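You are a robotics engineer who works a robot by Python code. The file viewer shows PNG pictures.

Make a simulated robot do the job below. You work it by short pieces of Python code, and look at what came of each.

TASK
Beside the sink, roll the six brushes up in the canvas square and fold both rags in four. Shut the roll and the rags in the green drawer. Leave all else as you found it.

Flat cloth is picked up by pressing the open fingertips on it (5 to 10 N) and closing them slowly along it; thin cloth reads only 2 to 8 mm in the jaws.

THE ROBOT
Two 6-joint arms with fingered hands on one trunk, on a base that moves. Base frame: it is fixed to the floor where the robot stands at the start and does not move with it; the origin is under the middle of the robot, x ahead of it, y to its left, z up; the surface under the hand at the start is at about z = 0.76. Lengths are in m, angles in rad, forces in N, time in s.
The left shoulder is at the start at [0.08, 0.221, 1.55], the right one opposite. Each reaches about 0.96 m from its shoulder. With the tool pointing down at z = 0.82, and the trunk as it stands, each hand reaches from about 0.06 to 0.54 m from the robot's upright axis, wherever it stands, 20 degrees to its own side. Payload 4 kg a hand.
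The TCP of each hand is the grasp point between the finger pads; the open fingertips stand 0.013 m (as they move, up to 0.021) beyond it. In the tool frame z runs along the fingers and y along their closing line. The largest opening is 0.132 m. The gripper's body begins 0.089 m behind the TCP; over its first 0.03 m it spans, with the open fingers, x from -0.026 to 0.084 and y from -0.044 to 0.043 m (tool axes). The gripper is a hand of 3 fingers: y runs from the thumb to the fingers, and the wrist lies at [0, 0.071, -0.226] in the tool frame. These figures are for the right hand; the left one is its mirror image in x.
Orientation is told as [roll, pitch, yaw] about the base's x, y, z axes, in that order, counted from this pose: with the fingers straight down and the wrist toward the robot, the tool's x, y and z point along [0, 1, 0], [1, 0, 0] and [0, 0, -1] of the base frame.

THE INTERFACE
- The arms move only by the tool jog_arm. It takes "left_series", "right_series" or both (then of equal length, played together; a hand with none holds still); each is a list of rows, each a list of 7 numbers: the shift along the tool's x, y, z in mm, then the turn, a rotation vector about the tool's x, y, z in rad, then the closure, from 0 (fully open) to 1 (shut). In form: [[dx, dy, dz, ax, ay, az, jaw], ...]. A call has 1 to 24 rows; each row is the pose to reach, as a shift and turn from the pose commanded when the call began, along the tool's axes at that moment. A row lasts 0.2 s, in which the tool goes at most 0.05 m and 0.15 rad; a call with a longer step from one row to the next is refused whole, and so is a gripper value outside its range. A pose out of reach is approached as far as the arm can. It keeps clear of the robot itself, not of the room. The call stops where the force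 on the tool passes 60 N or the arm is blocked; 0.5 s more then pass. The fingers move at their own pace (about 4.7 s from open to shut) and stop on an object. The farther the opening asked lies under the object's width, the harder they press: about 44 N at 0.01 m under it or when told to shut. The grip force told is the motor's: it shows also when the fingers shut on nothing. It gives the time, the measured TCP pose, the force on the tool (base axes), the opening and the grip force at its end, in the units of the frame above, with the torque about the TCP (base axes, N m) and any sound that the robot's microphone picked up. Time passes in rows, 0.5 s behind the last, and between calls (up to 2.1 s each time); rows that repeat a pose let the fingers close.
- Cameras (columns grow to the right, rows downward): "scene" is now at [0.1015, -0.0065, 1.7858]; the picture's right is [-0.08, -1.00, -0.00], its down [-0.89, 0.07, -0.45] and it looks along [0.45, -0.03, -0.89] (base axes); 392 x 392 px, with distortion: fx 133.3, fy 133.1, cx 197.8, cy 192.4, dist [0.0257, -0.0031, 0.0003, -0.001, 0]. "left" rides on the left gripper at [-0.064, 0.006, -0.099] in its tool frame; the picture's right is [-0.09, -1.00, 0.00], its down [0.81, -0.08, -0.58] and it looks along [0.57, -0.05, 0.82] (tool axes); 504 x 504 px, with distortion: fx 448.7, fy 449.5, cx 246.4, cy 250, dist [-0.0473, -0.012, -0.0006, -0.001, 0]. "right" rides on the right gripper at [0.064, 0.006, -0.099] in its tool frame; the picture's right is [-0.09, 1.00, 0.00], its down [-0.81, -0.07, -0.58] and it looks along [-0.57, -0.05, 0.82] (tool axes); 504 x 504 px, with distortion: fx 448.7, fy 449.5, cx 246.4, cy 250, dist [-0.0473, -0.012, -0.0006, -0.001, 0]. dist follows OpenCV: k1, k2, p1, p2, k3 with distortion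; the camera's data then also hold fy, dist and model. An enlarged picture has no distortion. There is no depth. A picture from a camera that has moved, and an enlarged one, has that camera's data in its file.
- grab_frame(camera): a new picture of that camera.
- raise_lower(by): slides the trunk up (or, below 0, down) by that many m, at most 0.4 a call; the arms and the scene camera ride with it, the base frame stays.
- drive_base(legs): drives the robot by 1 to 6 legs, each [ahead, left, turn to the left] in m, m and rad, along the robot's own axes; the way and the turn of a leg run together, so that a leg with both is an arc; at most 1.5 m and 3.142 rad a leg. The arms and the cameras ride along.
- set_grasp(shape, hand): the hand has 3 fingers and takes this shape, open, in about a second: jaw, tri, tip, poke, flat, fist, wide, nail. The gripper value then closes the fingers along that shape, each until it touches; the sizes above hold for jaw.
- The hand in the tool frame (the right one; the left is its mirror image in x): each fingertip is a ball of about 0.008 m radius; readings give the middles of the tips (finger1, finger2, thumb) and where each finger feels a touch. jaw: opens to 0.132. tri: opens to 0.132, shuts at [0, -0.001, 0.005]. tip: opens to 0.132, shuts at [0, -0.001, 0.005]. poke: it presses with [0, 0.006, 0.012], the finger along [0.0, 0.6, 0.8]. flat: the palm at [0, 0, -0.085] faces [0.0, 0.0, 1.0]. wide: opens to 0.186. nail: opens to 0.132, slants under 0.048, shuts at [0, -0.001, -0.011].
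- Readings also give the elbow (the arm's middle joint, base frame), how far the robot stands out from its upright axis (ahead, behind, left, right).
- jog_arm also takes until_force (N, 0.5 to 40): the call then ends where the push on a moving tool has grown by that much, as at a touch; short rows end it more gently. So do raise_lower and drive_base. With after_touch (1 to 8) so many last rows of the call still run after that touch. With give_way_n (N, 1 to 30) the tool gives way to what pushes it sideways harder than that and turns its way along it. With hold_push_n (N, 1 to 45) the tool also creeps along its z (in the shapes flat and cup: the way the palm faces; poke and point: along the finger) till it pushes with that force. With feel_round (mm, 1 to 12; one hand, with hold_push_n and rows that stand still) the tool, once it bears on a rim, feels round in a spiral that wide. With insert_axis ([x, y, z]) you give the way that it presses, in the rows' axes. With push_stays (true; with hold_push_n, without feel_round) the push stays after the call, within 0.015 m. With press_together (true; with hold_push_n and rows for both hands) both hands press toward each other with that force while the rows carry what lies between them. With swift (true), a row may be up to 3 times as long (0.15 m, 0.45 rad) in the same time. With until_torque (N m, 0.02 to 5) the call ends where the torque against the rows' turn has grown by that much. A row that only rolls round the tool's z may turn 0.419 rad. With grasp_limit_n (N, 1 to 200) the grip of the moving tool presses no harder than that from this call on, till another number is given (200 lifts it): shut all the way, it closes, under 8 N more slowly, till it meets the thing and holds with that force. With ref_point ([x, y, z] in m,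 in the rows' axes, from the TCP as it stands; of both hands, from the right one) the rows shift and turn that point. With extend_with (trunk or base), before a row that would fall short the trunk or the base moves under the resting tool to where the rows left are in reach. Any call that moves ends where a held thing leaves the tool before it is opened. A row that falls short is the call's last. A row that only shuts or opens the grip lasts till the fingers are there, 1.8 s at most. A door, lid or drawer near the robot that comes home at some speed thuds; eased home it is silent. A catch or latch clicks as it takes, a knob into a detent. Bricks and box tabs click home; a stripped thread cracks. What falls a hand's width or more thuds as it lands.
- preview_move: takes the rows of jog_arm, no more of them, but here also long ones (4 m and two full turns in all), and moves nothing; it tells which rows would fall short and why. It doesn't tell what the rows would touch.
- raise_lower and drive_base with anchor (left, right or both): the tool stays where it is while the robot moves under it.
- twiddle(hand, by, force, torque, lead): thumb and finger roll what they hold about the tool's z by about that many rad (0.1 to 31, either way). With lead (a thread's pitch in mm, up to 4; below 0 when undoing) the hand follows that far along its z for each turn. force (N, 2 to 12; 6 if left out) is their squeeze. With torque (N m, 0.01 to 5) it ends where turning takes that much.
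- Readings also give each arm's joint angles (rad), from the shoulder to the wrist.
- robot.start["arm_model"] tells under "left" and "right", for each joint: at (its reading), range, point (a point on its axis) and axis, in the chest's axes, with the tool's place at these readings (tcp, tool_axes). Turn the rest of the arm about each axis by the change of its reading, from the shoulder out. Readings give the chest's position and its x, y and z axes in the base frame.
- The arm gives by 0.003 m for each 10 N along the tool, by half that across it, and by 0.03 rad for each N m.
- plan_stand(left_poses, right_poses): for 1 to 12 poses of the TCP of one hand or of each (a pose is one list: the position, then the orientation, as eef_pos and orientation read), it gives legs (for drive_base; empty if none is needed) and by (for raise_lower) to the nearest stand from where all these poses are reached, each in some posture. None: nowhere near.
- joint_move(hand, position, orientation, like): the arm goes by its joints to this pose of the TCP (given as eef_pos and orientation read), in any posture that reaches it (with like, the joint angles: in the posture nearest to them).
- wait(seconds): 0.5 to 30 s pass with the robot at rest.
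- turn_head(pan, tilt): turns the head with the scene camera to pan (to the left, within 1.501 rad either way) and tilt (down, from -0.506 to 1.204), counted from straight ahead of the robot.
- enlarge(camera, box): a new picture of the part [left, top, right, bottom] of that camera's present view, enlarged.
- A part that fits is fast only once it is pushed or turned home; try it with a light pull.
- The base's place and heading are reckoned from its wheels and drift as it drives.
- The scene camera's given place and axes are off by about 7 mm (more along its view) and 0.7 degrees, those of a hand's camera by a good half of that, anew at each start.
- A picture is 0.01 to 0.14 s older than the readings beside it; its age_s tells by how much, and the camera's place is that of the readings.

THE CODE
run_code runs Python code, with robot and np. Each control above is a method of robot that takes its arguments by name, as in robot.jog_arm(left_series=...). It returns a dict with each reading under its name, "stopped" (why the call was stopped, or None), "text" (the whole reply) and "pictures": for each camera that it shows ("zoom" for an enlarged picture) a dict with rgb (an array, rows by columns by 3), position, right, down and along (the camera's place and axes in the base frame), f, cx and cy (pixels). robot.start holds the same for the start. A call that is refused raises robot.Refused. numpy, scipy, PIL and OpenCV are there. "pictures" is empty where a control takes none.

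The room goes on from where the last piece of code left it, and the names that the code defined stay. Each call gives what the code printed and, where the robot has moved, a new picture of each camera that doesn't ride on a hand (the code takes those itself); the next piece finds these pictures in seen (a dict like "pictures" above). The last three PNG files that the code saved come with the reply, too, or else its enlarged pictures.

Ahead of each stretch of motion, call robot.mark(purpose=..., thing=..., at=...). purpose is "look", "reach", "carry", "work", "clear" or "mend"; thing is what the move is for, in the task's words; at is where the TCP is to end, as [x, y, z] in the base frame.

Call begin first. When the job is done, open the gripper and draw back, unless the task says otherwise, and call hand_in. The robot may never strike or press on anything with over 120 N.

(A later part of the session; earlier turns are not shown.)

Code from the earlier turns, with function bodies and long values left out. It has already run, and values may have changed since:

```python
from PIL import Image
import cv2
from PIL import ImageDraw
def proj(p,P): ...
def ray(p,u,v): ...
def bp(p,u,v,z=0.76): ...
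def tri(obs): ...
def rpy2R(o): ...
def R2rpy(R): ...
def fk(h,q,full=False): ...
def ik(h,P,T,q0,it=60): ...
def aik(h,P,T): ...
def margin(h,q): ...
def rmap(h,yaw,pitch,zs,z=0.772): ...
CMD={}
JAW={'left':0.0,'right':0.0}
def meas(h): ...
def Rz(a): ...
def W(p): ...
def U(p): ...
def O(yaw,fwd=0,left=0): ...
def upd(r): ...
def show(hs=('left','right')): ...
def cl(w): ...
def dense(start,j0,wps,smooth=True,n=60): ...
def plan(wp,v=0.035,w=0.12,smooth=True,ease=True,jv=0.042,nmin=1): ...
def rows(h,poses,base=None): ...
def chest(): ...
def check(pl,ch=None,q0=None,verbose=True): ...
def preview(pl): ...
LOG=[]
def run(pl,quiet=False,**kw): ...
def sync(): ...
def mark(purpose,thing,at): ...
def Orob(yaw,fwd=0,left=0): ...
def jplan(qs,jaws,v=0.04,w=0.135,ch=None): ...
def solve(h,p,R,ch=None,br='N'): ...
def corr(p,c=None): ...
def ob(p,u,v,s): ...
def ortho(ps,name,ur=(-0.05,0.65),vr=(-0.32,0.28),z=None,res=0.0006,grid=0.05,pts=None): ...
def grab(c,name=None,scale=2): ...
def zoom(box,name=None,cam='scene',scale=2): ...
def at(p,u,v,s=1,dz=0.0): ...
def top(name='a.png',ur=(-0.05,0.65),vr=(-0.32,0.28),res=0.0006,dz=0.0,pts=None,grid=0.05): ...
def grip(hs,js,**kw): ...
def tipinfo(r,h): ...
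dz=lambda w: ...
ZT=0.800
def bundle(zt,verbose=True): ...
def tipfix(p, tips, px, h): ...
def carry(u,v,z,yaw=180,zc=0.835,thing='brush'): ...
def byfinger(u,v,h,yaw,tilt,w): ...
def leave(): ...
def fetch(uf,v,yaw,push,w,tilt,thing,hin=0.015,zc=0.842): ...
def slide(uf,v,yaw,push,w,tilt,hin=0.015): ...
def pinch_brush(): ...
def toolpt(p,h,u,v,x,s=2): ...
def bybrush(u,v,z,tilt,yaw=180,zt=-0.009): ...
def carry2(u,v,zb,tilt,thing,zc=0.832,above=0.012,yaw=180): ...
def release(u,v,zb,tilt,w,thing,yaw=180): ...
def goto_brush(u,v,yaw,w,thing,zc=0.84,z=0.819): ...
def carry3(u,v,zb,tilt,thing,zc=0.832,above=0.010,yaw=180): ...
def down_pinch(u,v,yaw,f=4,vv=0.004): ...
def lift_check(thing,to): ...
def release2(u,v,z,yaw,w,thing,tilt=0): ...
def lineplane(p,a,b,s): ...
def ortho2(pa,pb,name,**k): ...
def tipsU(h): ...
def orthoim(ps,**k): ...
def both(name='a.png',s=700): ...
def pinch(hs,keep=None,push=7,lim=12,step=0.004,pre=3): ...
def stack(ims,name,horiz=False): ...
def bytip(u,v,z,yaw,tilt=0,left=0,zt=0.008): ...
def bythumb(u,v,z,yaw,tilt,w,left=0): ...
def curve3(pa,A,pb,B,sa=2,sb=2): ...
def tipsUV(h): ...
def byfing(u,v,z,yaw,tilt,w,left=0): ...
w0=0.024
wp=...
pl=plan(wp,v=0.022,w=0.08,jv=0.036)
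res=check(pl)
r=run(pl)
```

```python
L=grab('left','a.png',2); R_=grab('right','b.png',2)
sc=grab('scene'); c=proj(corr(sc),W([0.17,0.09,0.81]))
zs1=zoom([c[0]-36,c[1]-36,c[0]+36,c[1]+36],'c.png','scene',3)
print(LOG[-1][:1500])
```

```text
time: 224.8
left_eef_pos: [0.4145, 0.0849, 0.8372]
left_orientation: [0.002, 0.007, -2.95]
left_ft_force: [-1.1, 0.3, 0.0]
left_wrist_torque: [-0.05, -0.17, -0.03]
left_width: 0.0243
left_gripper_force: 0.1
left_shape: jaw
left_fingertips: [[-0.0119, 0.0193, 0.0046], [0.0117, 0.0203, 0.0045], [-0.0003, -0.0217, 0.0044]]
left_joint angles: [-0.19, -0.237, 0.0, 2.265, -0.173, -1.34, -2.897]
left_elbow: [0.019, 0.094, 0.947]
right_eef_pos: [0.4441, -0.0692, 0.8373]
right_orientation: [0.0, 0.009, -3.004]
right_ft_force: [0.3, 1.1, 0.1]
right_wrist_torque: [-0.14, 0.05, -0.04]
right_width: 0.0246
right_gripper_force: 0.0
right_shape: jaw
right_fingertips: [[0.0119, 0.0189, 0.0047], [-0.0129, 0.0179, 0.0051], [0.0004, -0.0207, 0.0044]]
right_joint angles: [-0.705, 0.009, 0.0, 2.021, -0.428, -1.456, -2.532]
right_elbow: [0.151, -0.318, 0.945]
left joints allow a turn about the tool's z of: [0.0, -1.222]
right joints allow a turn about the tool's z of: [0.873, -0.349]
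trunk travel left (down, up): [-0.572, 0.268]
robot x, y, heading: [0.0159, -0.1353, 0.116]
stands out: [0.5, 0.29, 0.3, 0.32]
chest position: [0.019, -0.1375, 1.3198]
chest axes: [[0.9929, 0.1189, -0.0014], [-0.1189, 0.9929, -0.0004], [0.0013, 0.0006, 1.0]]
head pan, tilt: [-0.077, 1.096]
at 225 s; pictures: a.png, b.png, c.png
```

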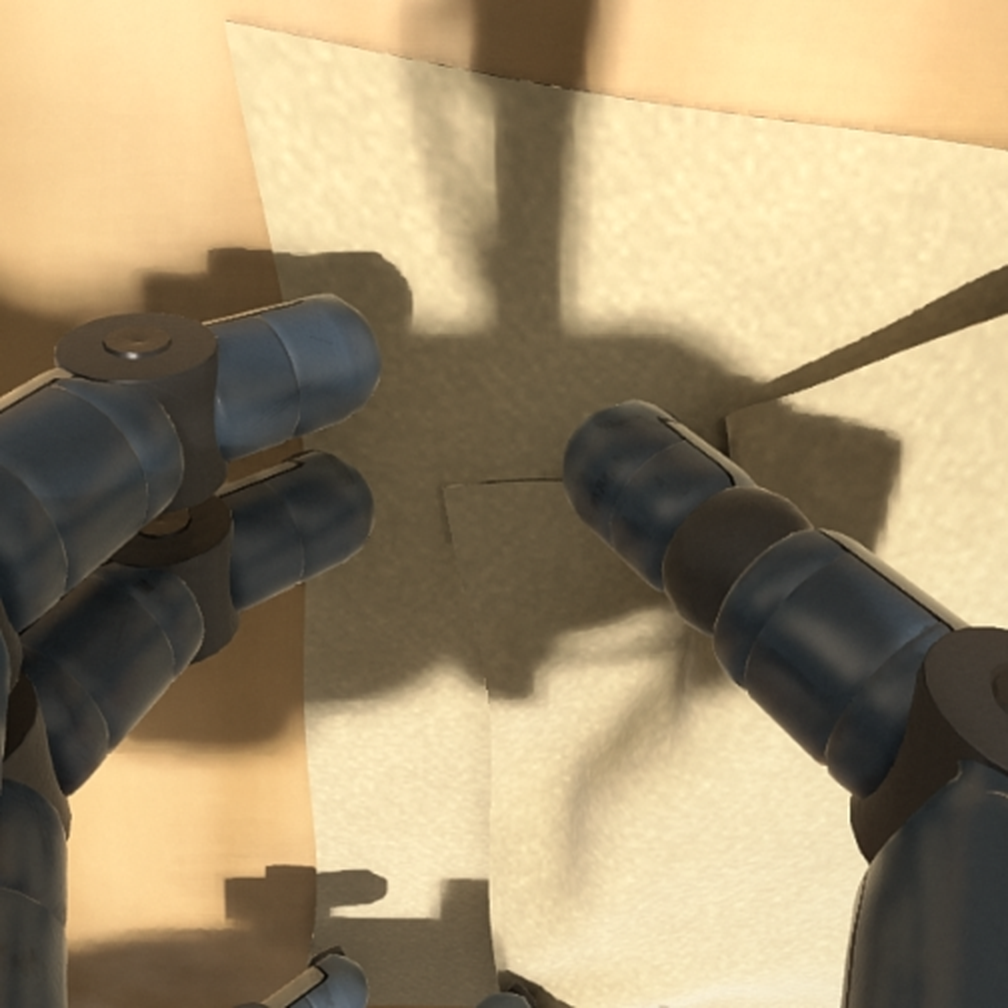

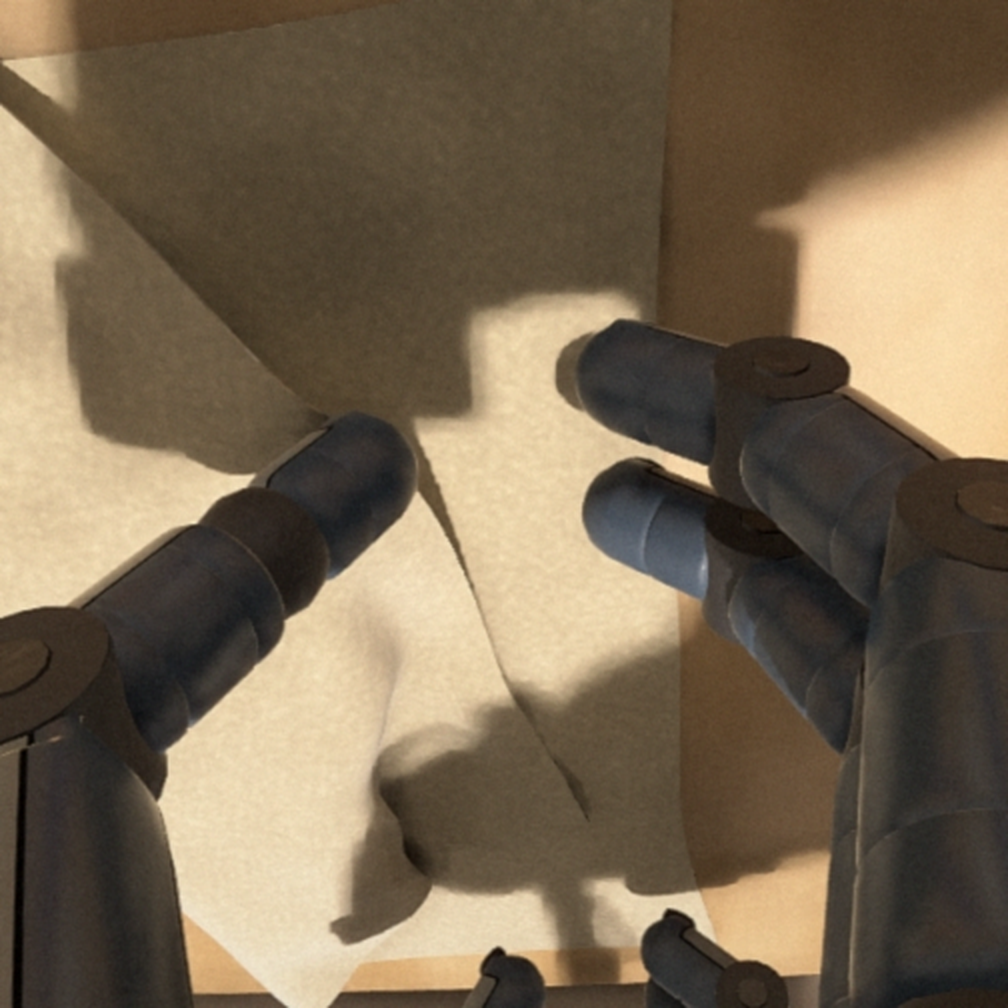

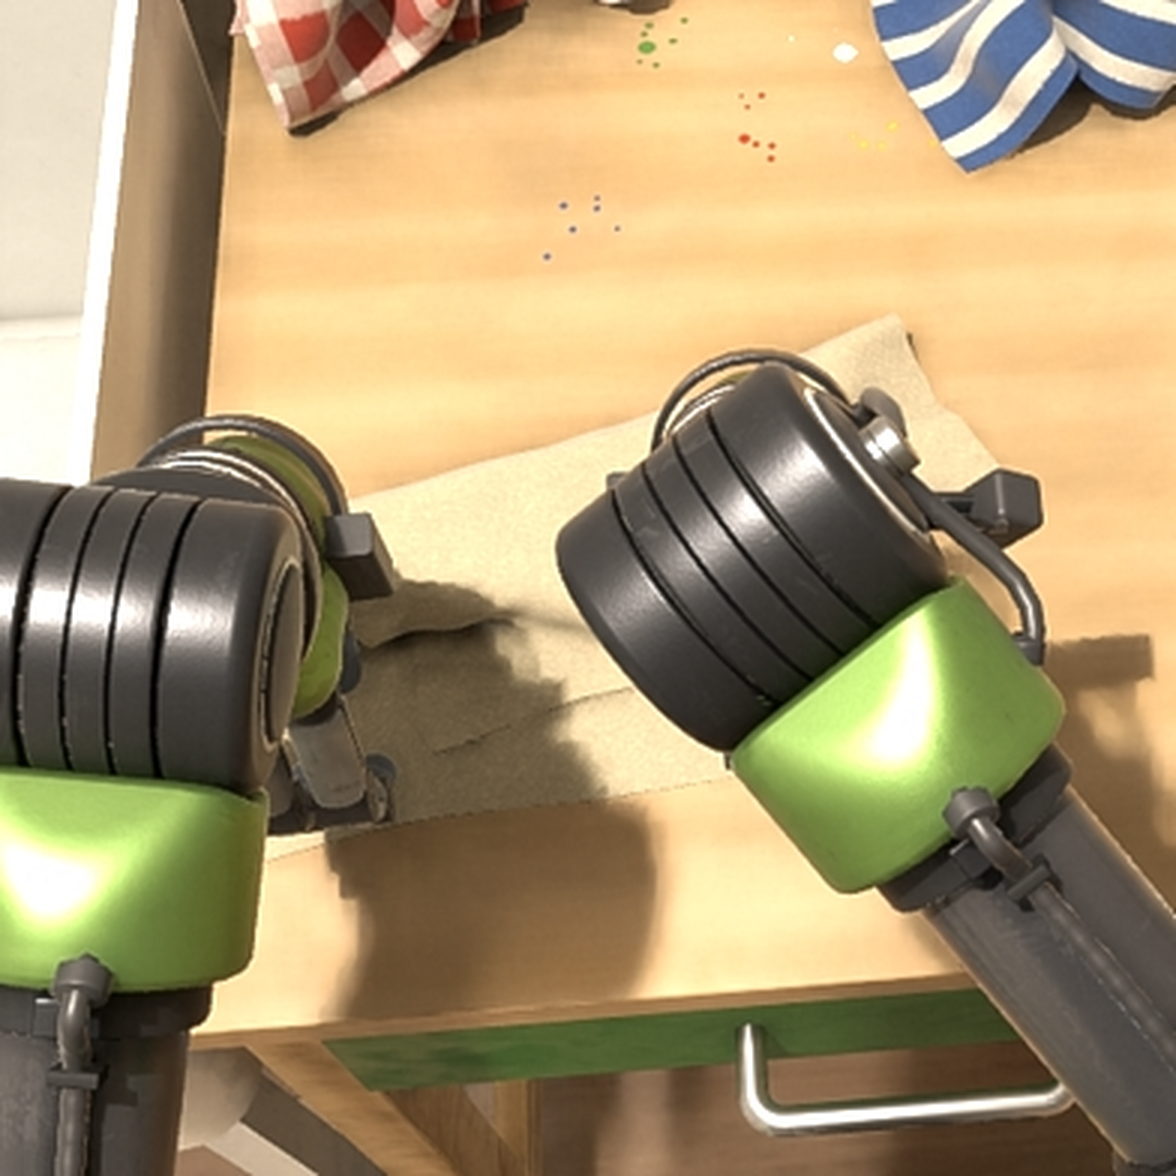

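```python
for nm,pic,pts in (('L bottom',L,[(226,20),(1000,148),(270,235),(303,600),(313,940)]),('L top',L,[(443,487),(487,700),(492,960),(560,480),(725,415),(1000,305)]),
   ('R bottom',R_,[(672,5),(658,300),(682,800),(715,930),(400,3),(5,60),(385,962)]),('R top',R_,[(5,95),(300,400),(420,480),(510,685),(590,820),(430,880),(335,930),(190,915),(285,1005)])):
    print(nm,[np.round(at(pic,x,y,2,0.001)[:2],3).tolist() for x,y in pts])
a=ortho([L],None,(0.0,0.32),(-0.10,0.26),res=0.0005); b=ortho([R_],None,(0.0,0.32),(-0.10,0.26),res=0.0005)
ortho([L],'a.png',(0.0,0.32),(-0.10,0.26),res=0.0004); ortho([R_],'b.png',(0.0,0.32),(-0.10,0.26),res=0.0004)
```

```text
L bottom [[0.069, 0.214], [0.181, 0.216], [0.076, 0.185], [0.085, 0.113], [0.093, -0.014]]
L top [[0.108, 0.144], [0.125, 0.09], [0.145, -0.017], [0.129, 0.148], [0.154, 0.166], [0.193, 0.193]]
R bottom [[0.09, -0.039], [0.092, 0.006], [0.083, 0.144], [0.07, 0.209], [0.129, -0.042], [0.189, -0.04], [0.173, 0.221]]
R top [[0.191, -0.035], [0.156, 0.021], [0.137, 0.04], [0.124, 0.098], [0.106, 0.151], [0.152, 0.176], [0.185, 0.202], [0.227, 0.191], [0.211, 0.249]]
at 225 s; pictures: a.png, b.png
```

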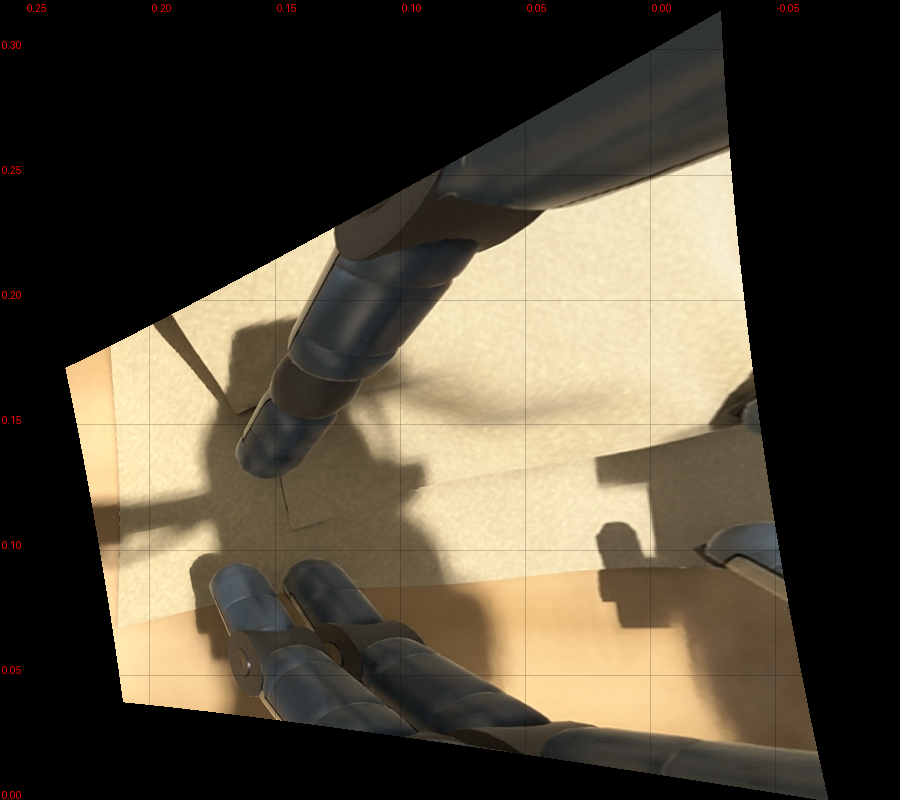

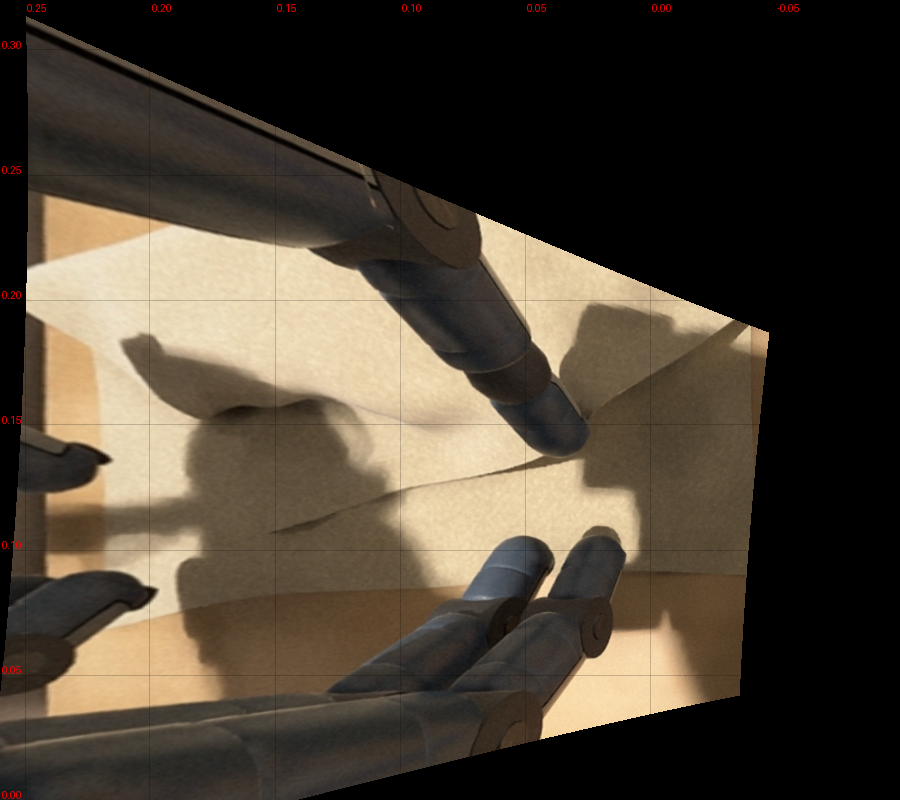

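```python
zl2=zoom([205,420,289,504],'a.png','left',2)
zr2=zoom([130,170,250,290],'b.png','right',2)
p,R=meas('right'); th=p+R@np.array([0.0004,-0.0207,0.0044]); print(np.round(U(th),4),proj(corr(zl2),th)*2,proj(corr(zr2),th)*2)
```

```text
[0.1406 0.015  0.8331] [ 526.07420238 1084.14621731] [400.07146168 520.3212047 ]
at 225 s; pictures: a.png, b.png
```

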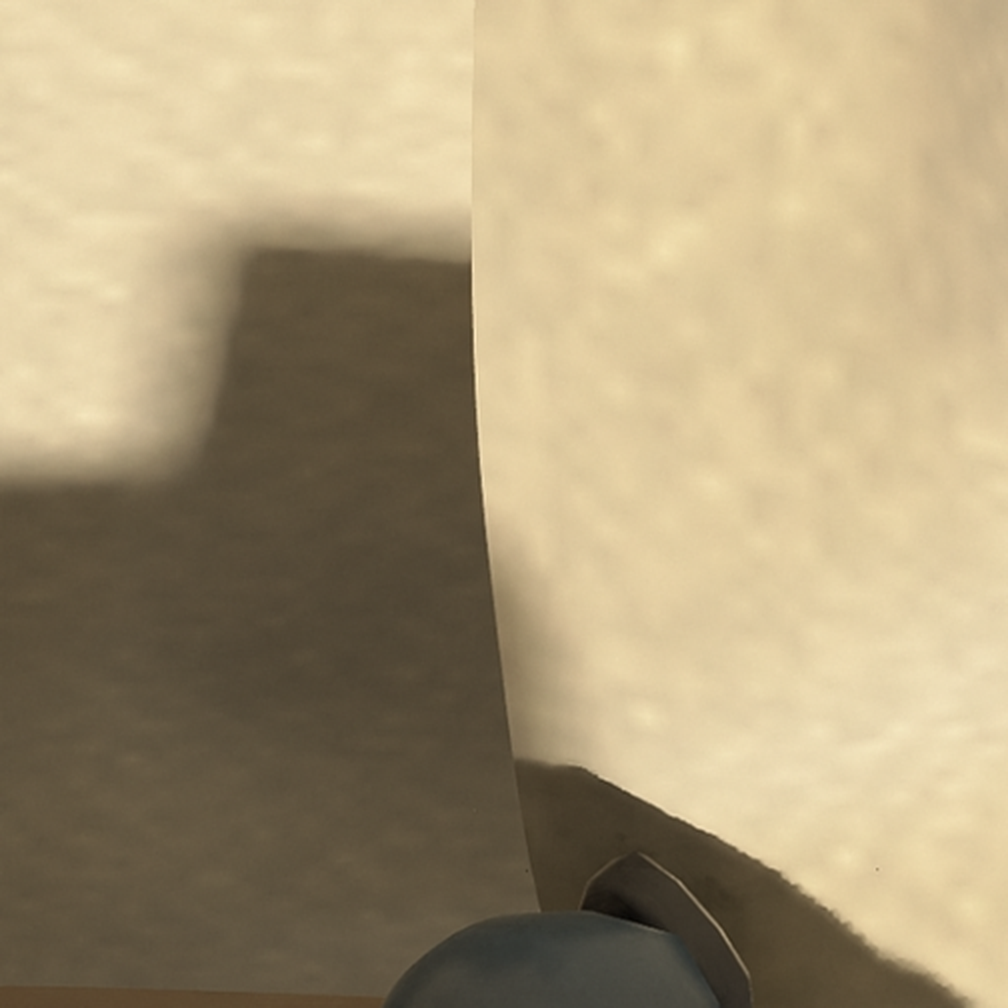

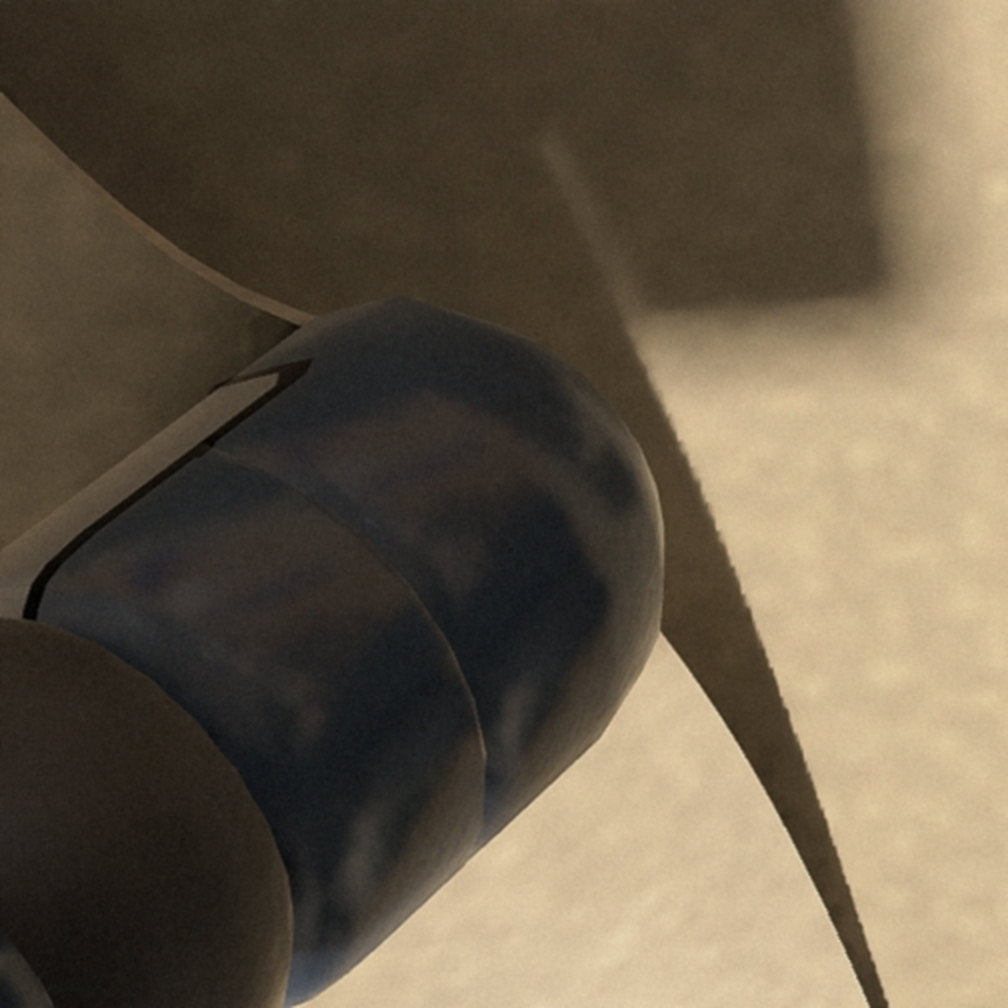

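```python
zl2=zoom([160,220,350,504],'a.png','left',2)
zr2=zoom([130,220,330,504],'b.png','right',2)
```

```text
at 225 s; pictures: a.png, b.png
```

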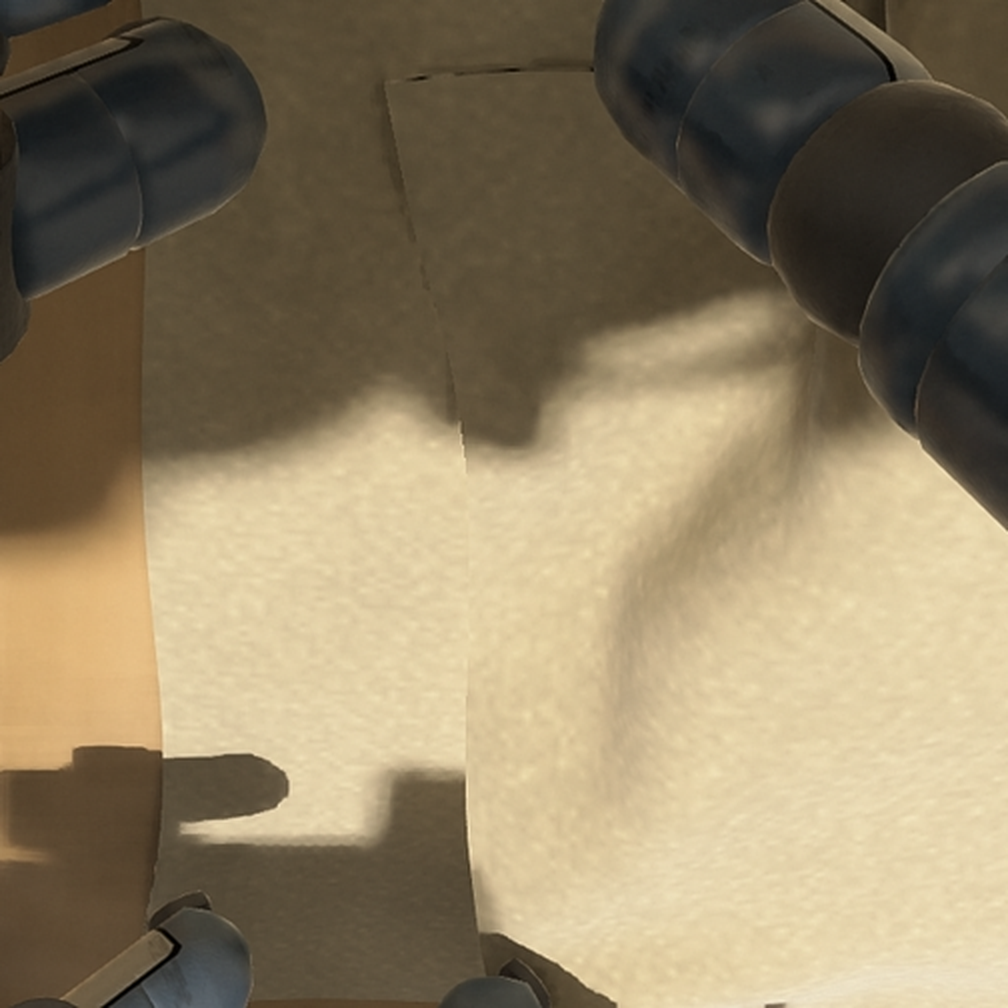

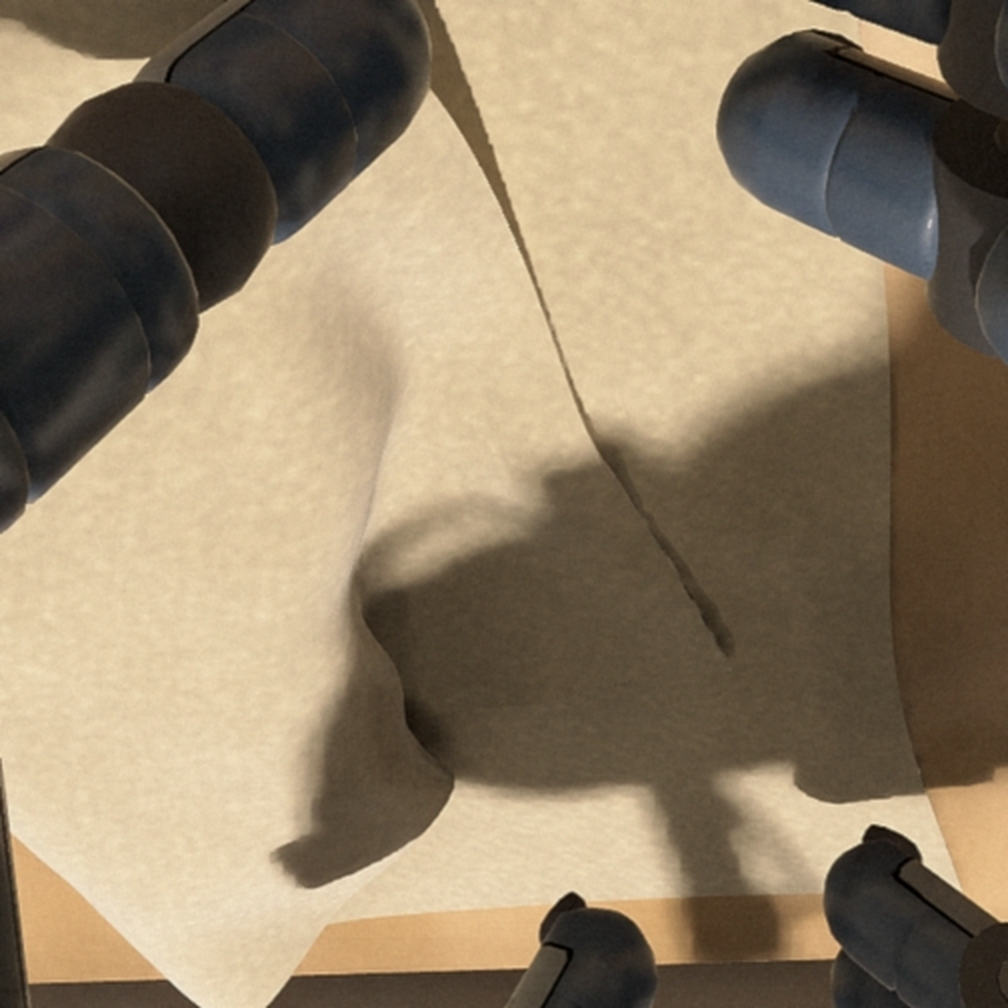

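```python
EL=[(386,82),(410,220),(440,330),(465,460),(468,600),(466,750),(470,860),(483,965)]
ER=[(380,10),(432,90),(470,150),(510,230),(545,320),(580,415),(620,490),(665,560),(724,655)]
print('edge'); curve3(zl2,EL,zr2,ER)
print('ridge'); curve3(zl2,[(800,450),(700,540),(640,610),(625,720)],zr2,[(350,270),(400,380),(380,480),(355,580),(400,680),(410,740),(452,778)])
X,e=tri([(corr(L),725/2,415/2),(corr(zr2),452/2,778/2)]); print('side kink',np.round(U(X),4),e)
for z in (0.81,0.82,0.83): print(z,'fold',[np.round(at(zs1,x,y,3,z-ZT)[:2],3).tolist() for x,y in [(355,497),(500,460),(650,415),(810,350),(895,315),(1000,470)]],'ridge',[np.round(at(zs1,x,y,3,z-ZT)[:2],3).tolist() for x,y in [(372,648),(440,630),(510,620),(575,635)]], 'Rcam',[np.round(at(zr2,x,y,2,z-ZT)[:2],3).tolist() for x,y in [(15,835),(195,1005),(270,1005),(325,928),(300,885)]])
```

```text
edge
(386, 82) [([0.1084, 0.1442, 0.8019], [718.0, 645.0], np.float64(0.3))]
(410, 220) [([0.1134, 0.1278, 0.8034], [680.0, 585.0], np.float64(0.2))]
(440, 330) [([0.1192, 0.112, 0.8029], [632.0, 509.0], np.float64(0.2))]
(465, 460) [([0.1259, 0.0898, 0.8015], [570.0, 388.0], np.float64(0.1))]
(468, 600) [([0.1308, 0.0633, 0.8016], [511.0, 232.0], np.float64(0.1))]
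(466, 750) [([0.1341, 0.0419, 0.8096], [456.0, 129.0], np.float64(0.1))]
(470, 860) [([0.1372, 0.0261, 0.8161], [400.0, 40.0], np.float64(0.2))]
(483, 965) []
ridge
(800, 450) []
(700, 540) [([0.1517, 0.0975, 0.817], [367.0, 533.0], np.float64(0.2)), ([0.1434, 0.1194, 0.8359], [444.0, 771.0], np.float64(0.2)), ([0.1434, 0.1194, 0.8359], [444.0, 771.0], np.float64(0.2))]
(640, 610) [([0.1476, 0.0846, 0.8173], [384.0, 462.0], np.float64(0.2))]
(625, 720) [([0.1463, 0.0782, 0.8277], [377.0, 494.0], np.float64(0.1))]
side kink [0.1514 0.169  0.8066] [array([-1.8, -0.5]), array([-1.9,  0.8])]
0.81 fold [[0.213, 0.179], [0.225, 0.124], [0.241, 0.066], [0.266, 0.001], [0.28, -0.034], [0.206, -0.069]] ridge [[0.149, 0.171], [0.154, 0.146], [0.156, 0.12], [0.148, 0.096]] Rcam [[0.221, 0.175], [0.205, 0.232], [0.191, 0.232], [0.177, 0.206], [0.179, 0.192]]
0.82 fold [[0.208, 0.177], [0.22, 0.122], [0.235, 0.065], [0.26, 0.001], [0.273, -0.033], [0.2, -0.068]] ridge [[0.144, 0.168], [0.149, 0.144], [0.151, 0.118], [0.144, 0.094]] Rcam [[0.213, 0.158], [0.198, 0.21], [0.186, 0.211], [0.172, 0.187], [0.174, 0.174]]
0.83 fold [[0.202, 0.174], [0.214, 0.121], [0.229, 0.064], [0.253, 0.001], [0.267, -0.033], [0.195, -0.067]] ridge [[0.139, 0.166], [0.145, 0.142], [0.147, 0.116], [0.139, 0.093]] Rcam [[0.205, 0.14], [0.191, 0.189], [0.18, 0.19], [0.167, 0.167], [0.169, 0.155]]
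at 225 s; pictures: none, as the robot has not moved
```

```python
wp={'right':[bythumb(0.143,0.022,0.850,181,-10,0.03,3),bythumb(0.152,0.040,0.872,181,-24,0.04,8)],
    'left':[byfing(0.085,0.145,0.828,-176,14,0.033),byfing(0.085,0.118,0.822,-176,28,0.042)]}
pl=plan(wp,v=0.015,w=0.07); res=check(pl); preview(pl)
print([np.round(o[0],2).tolist() for o in res['left'][::3]])
```

```text
right 9 rows; maxerr 0.0000 bad [] maxdq 0.05 minmargin 0.19 qend [-0.53  0.28  0.    1.85 -0.02 -1.82 -2.59] elbow zmin 0.95
left 9 rows; maxerr 0.0000 bad [] maxdq 0.11 minmargin 0.13 qend [-0.55 -0.48  0.    2.27 -0.78 -0.84 -2.28] elbow zmin 0.95
min wrist dist 0.152
every row is in reach
left fingertips at the last pose, as now bent (base frame): [[0.403, 0.042, 0.826], [0.407, 0.019, 0.826], [0.44, 0.038, 0.846]]
right fingertips at the last pose, as now bent (base frame): [[0.43, -0.06, 0.889], [0.428, -0.037, 0.892], [0.466, -0.042, 0.875]]
[[-0.21, -0.25, 0.0, 2.26, -0.2, -1.3, -2.87], [-0.33, -0.36, 0.0, 2.3, -0.35, -1.08, -2.71], [-0.47, -0.45, 0.0, 2.29, -0.61, -0.9, -2.45]]
at 225 s; pictures: scene
```

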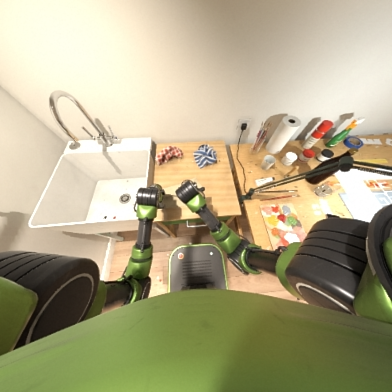

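```python
mark('mend','canvas square',pl['right'][-1][0])
r=run(pl)
L,R_=both('b.png')
sc=grab('scene'); c=proj(corr(sc),W([0.17,0.09,0.81]))
zs1=zoom([c[0]-36,c[1]-36,c[0]+36,c[1]+36],'c.png','scene',2)
```

```text
left joints allow a turn about the tool's z of: [0.349, -1.571] | right joints allow a turn about the tool's z of: [0.349, -0.524]
right uvz [0.1268 0.0381 0.8876] rpy [  -9.   -23.8 -176.9] F [0.1, -0.4, -2.2] w 0.0397 g 0.1 q [-0.534, 0.274, 0.0, 1.864, -0.023, -1.826, -2.592]
left uvz [0.108  0.12   0.8404] rpy [   2.1   27.9 -175.6] F [-0.3, 0.3, 0.0] w 0.041 g 0.0 q [-0.55, -0.489, 0.0, 2.276, -0.782, -0.841, -2.271]
t 227.4 stopped None chest [0.0191, -0.1373, 1.3198]
at 227 s; pictures: scene, b.png, c.png
```

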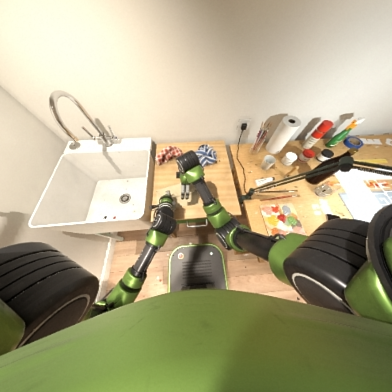

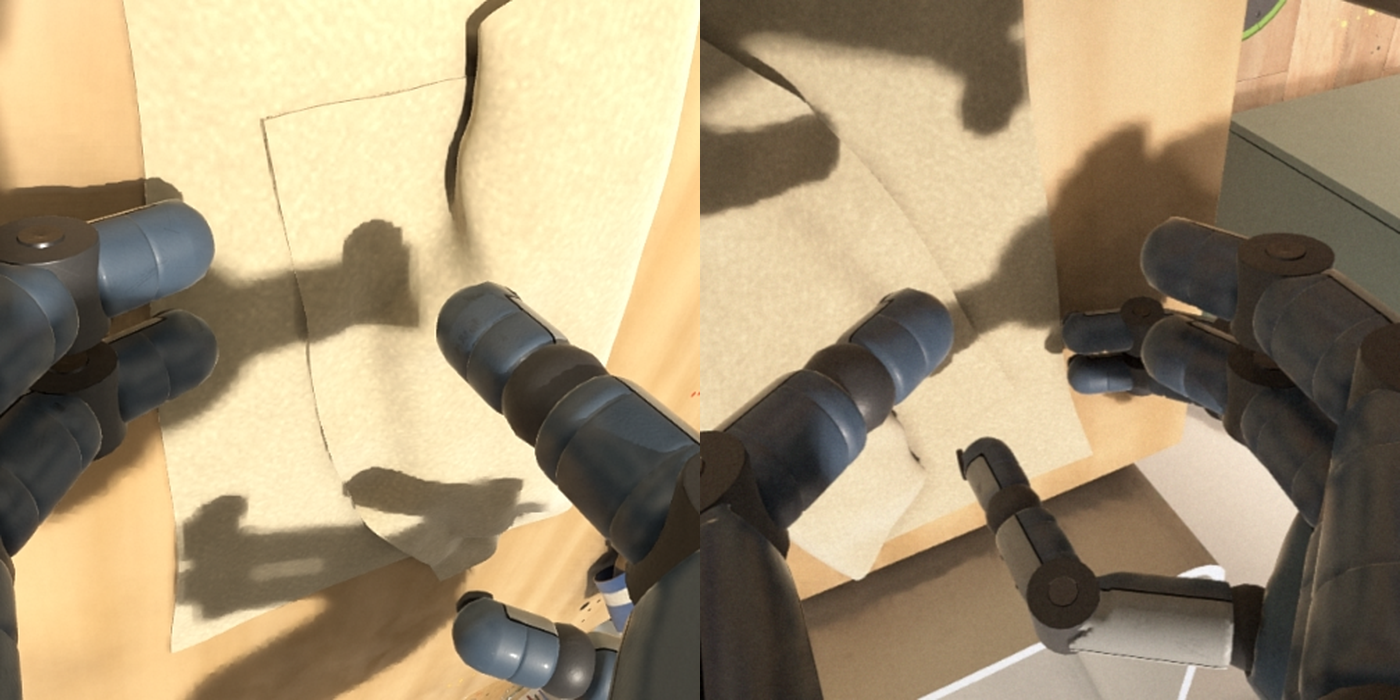

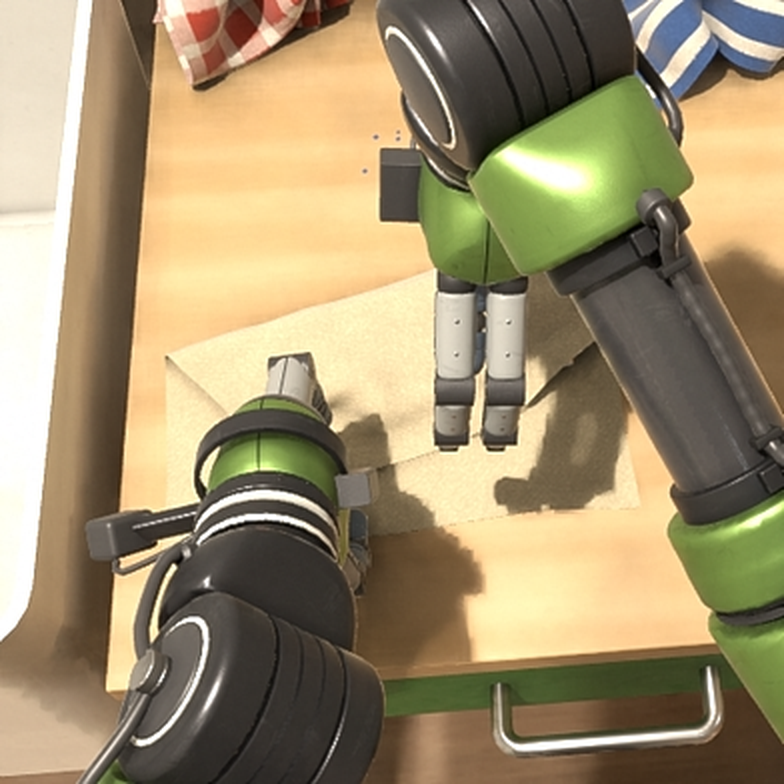

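```python
def tiles(cam,n=3,box=(0,0,504,504)):
    out=[]; w=(box[2]-box[0])/n; h=(box[3]-box[1])/n
    for i in range(n):
        for j in range(n):
            out.append(zoom([max(0,box[0]+i*w-6),max(0,box[1]+j*h-6),min(504,box[0]+(i+1)*w+6),min(504,box[1]+(j+1)*h+6)],None,cam))
    return out
TL=tiles('left',2); TR=tiles('right',2)
from scipy import ndimage as ndi
def sweep(A,B,ur,vr,zs_,res=0.0004,sg=3.0,win=12):
    sc_=[]
    for z in zs_:
        ims=[]
        for P in (A,B):
            o=ortho(P,None,ur,vr,z,res).astype(np.float32); m=o.sum(2)>0; g=np.log(o.mean(2)+5)
            hp=ndi.gaussian_filter(g,0.9)-ndi.gaussian_filter(g,sg); hp=np.clip(hp,-0.012,0.012)*m; ims.append(hp)
        a,b=ims; f=lambda x:ndi.gaussian_filter(x,win)
        sc_.append(f(a*b)/np.sqrt(f(a*a)*f(b*b)+1e-12))
    return np.array(sc_)
ur,vr=(0.06,0.28),(-0.07,0.23); ZS=np.arange(0.798,0.838,0.0005)
SC=sweep(TL,TR,ur,vr,ZS,win=9)
H=ZS[SC.argmax(0)]; Q=SC.max(0); print(np.percentile(Q,[10,50,90]))
col=cv2.applyColorMap(((H-0.798)/0.04*255).astype(np.uint8),cv2.COLORMAP_TURBO)[...,::-1].copy(); col[Q<0.3]=0
im=Image.fromarray(col); d=ImageDraw.Draw(im)
for x in np.arange(0.1,0.28,0.05): r_=(ur[1]-x)/0.0004; d.line([(0,r_),(im.width,r_)],fill=(255,255,255)); d.text((2,r_-11),'%.2f'%x)
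for y in np.arange(-0.05,0.23,0.05): c_=(vr[1]-y)/0.0004; d.line([(c_,0),(c_,im.height)],fill=(255,255,255)); d.text((c_+2,2),'%.2f'%y)
im.save('a.png'); ortho(TL,'b.png',ur,vr,0.815,0.0004); ortho(TR,'c.png',ur,vr,0.815,0.0004)
```

```text
[0.         0.05793806 0.4354395 ]
at 227 s; pictures: a.png, b.png, c.png
```

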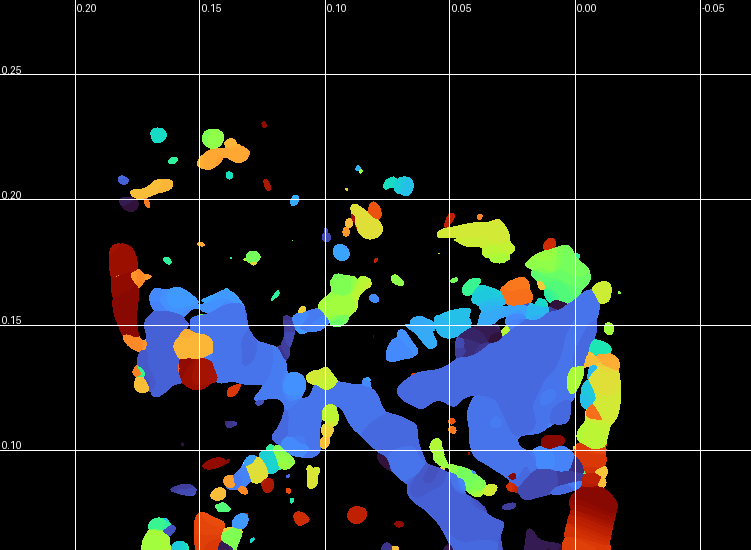

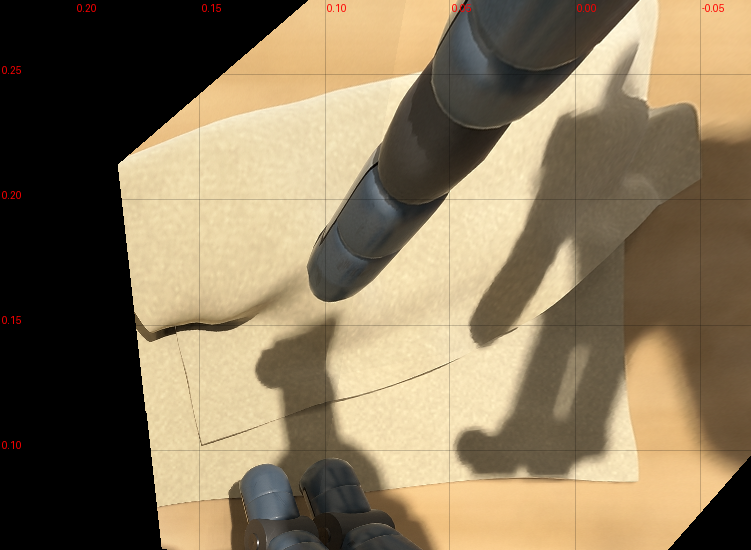

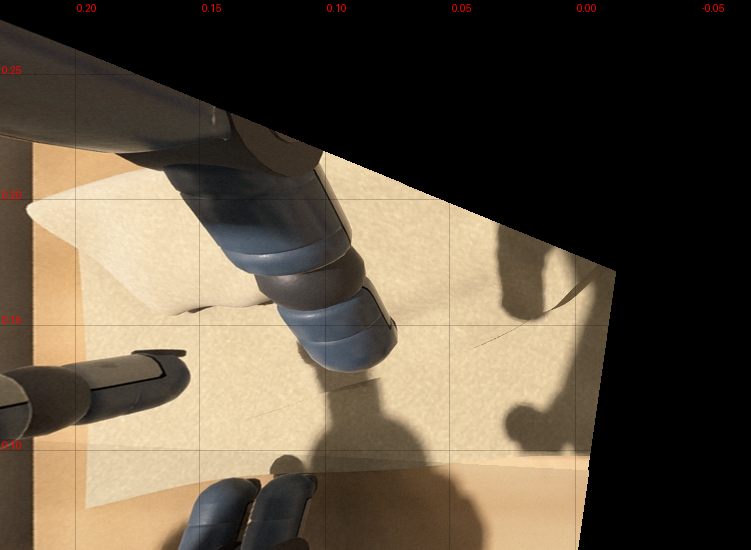

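```python
zl2=zoom([220,290,400,470],'a.png','left',2)
zr2=zoom([0,0,190,190],'b.png','right',2)
sc=grab('scene'); c=proj(corr(sc),W([0.19,-0.01,0.81]))
zs1=zoom([c[0]-16,c[1]-16,c[0]+16,c[1]+16],'c.png','scene',2)
```

```text
at 227 s; pictures: a.png, b.png, c.png
```

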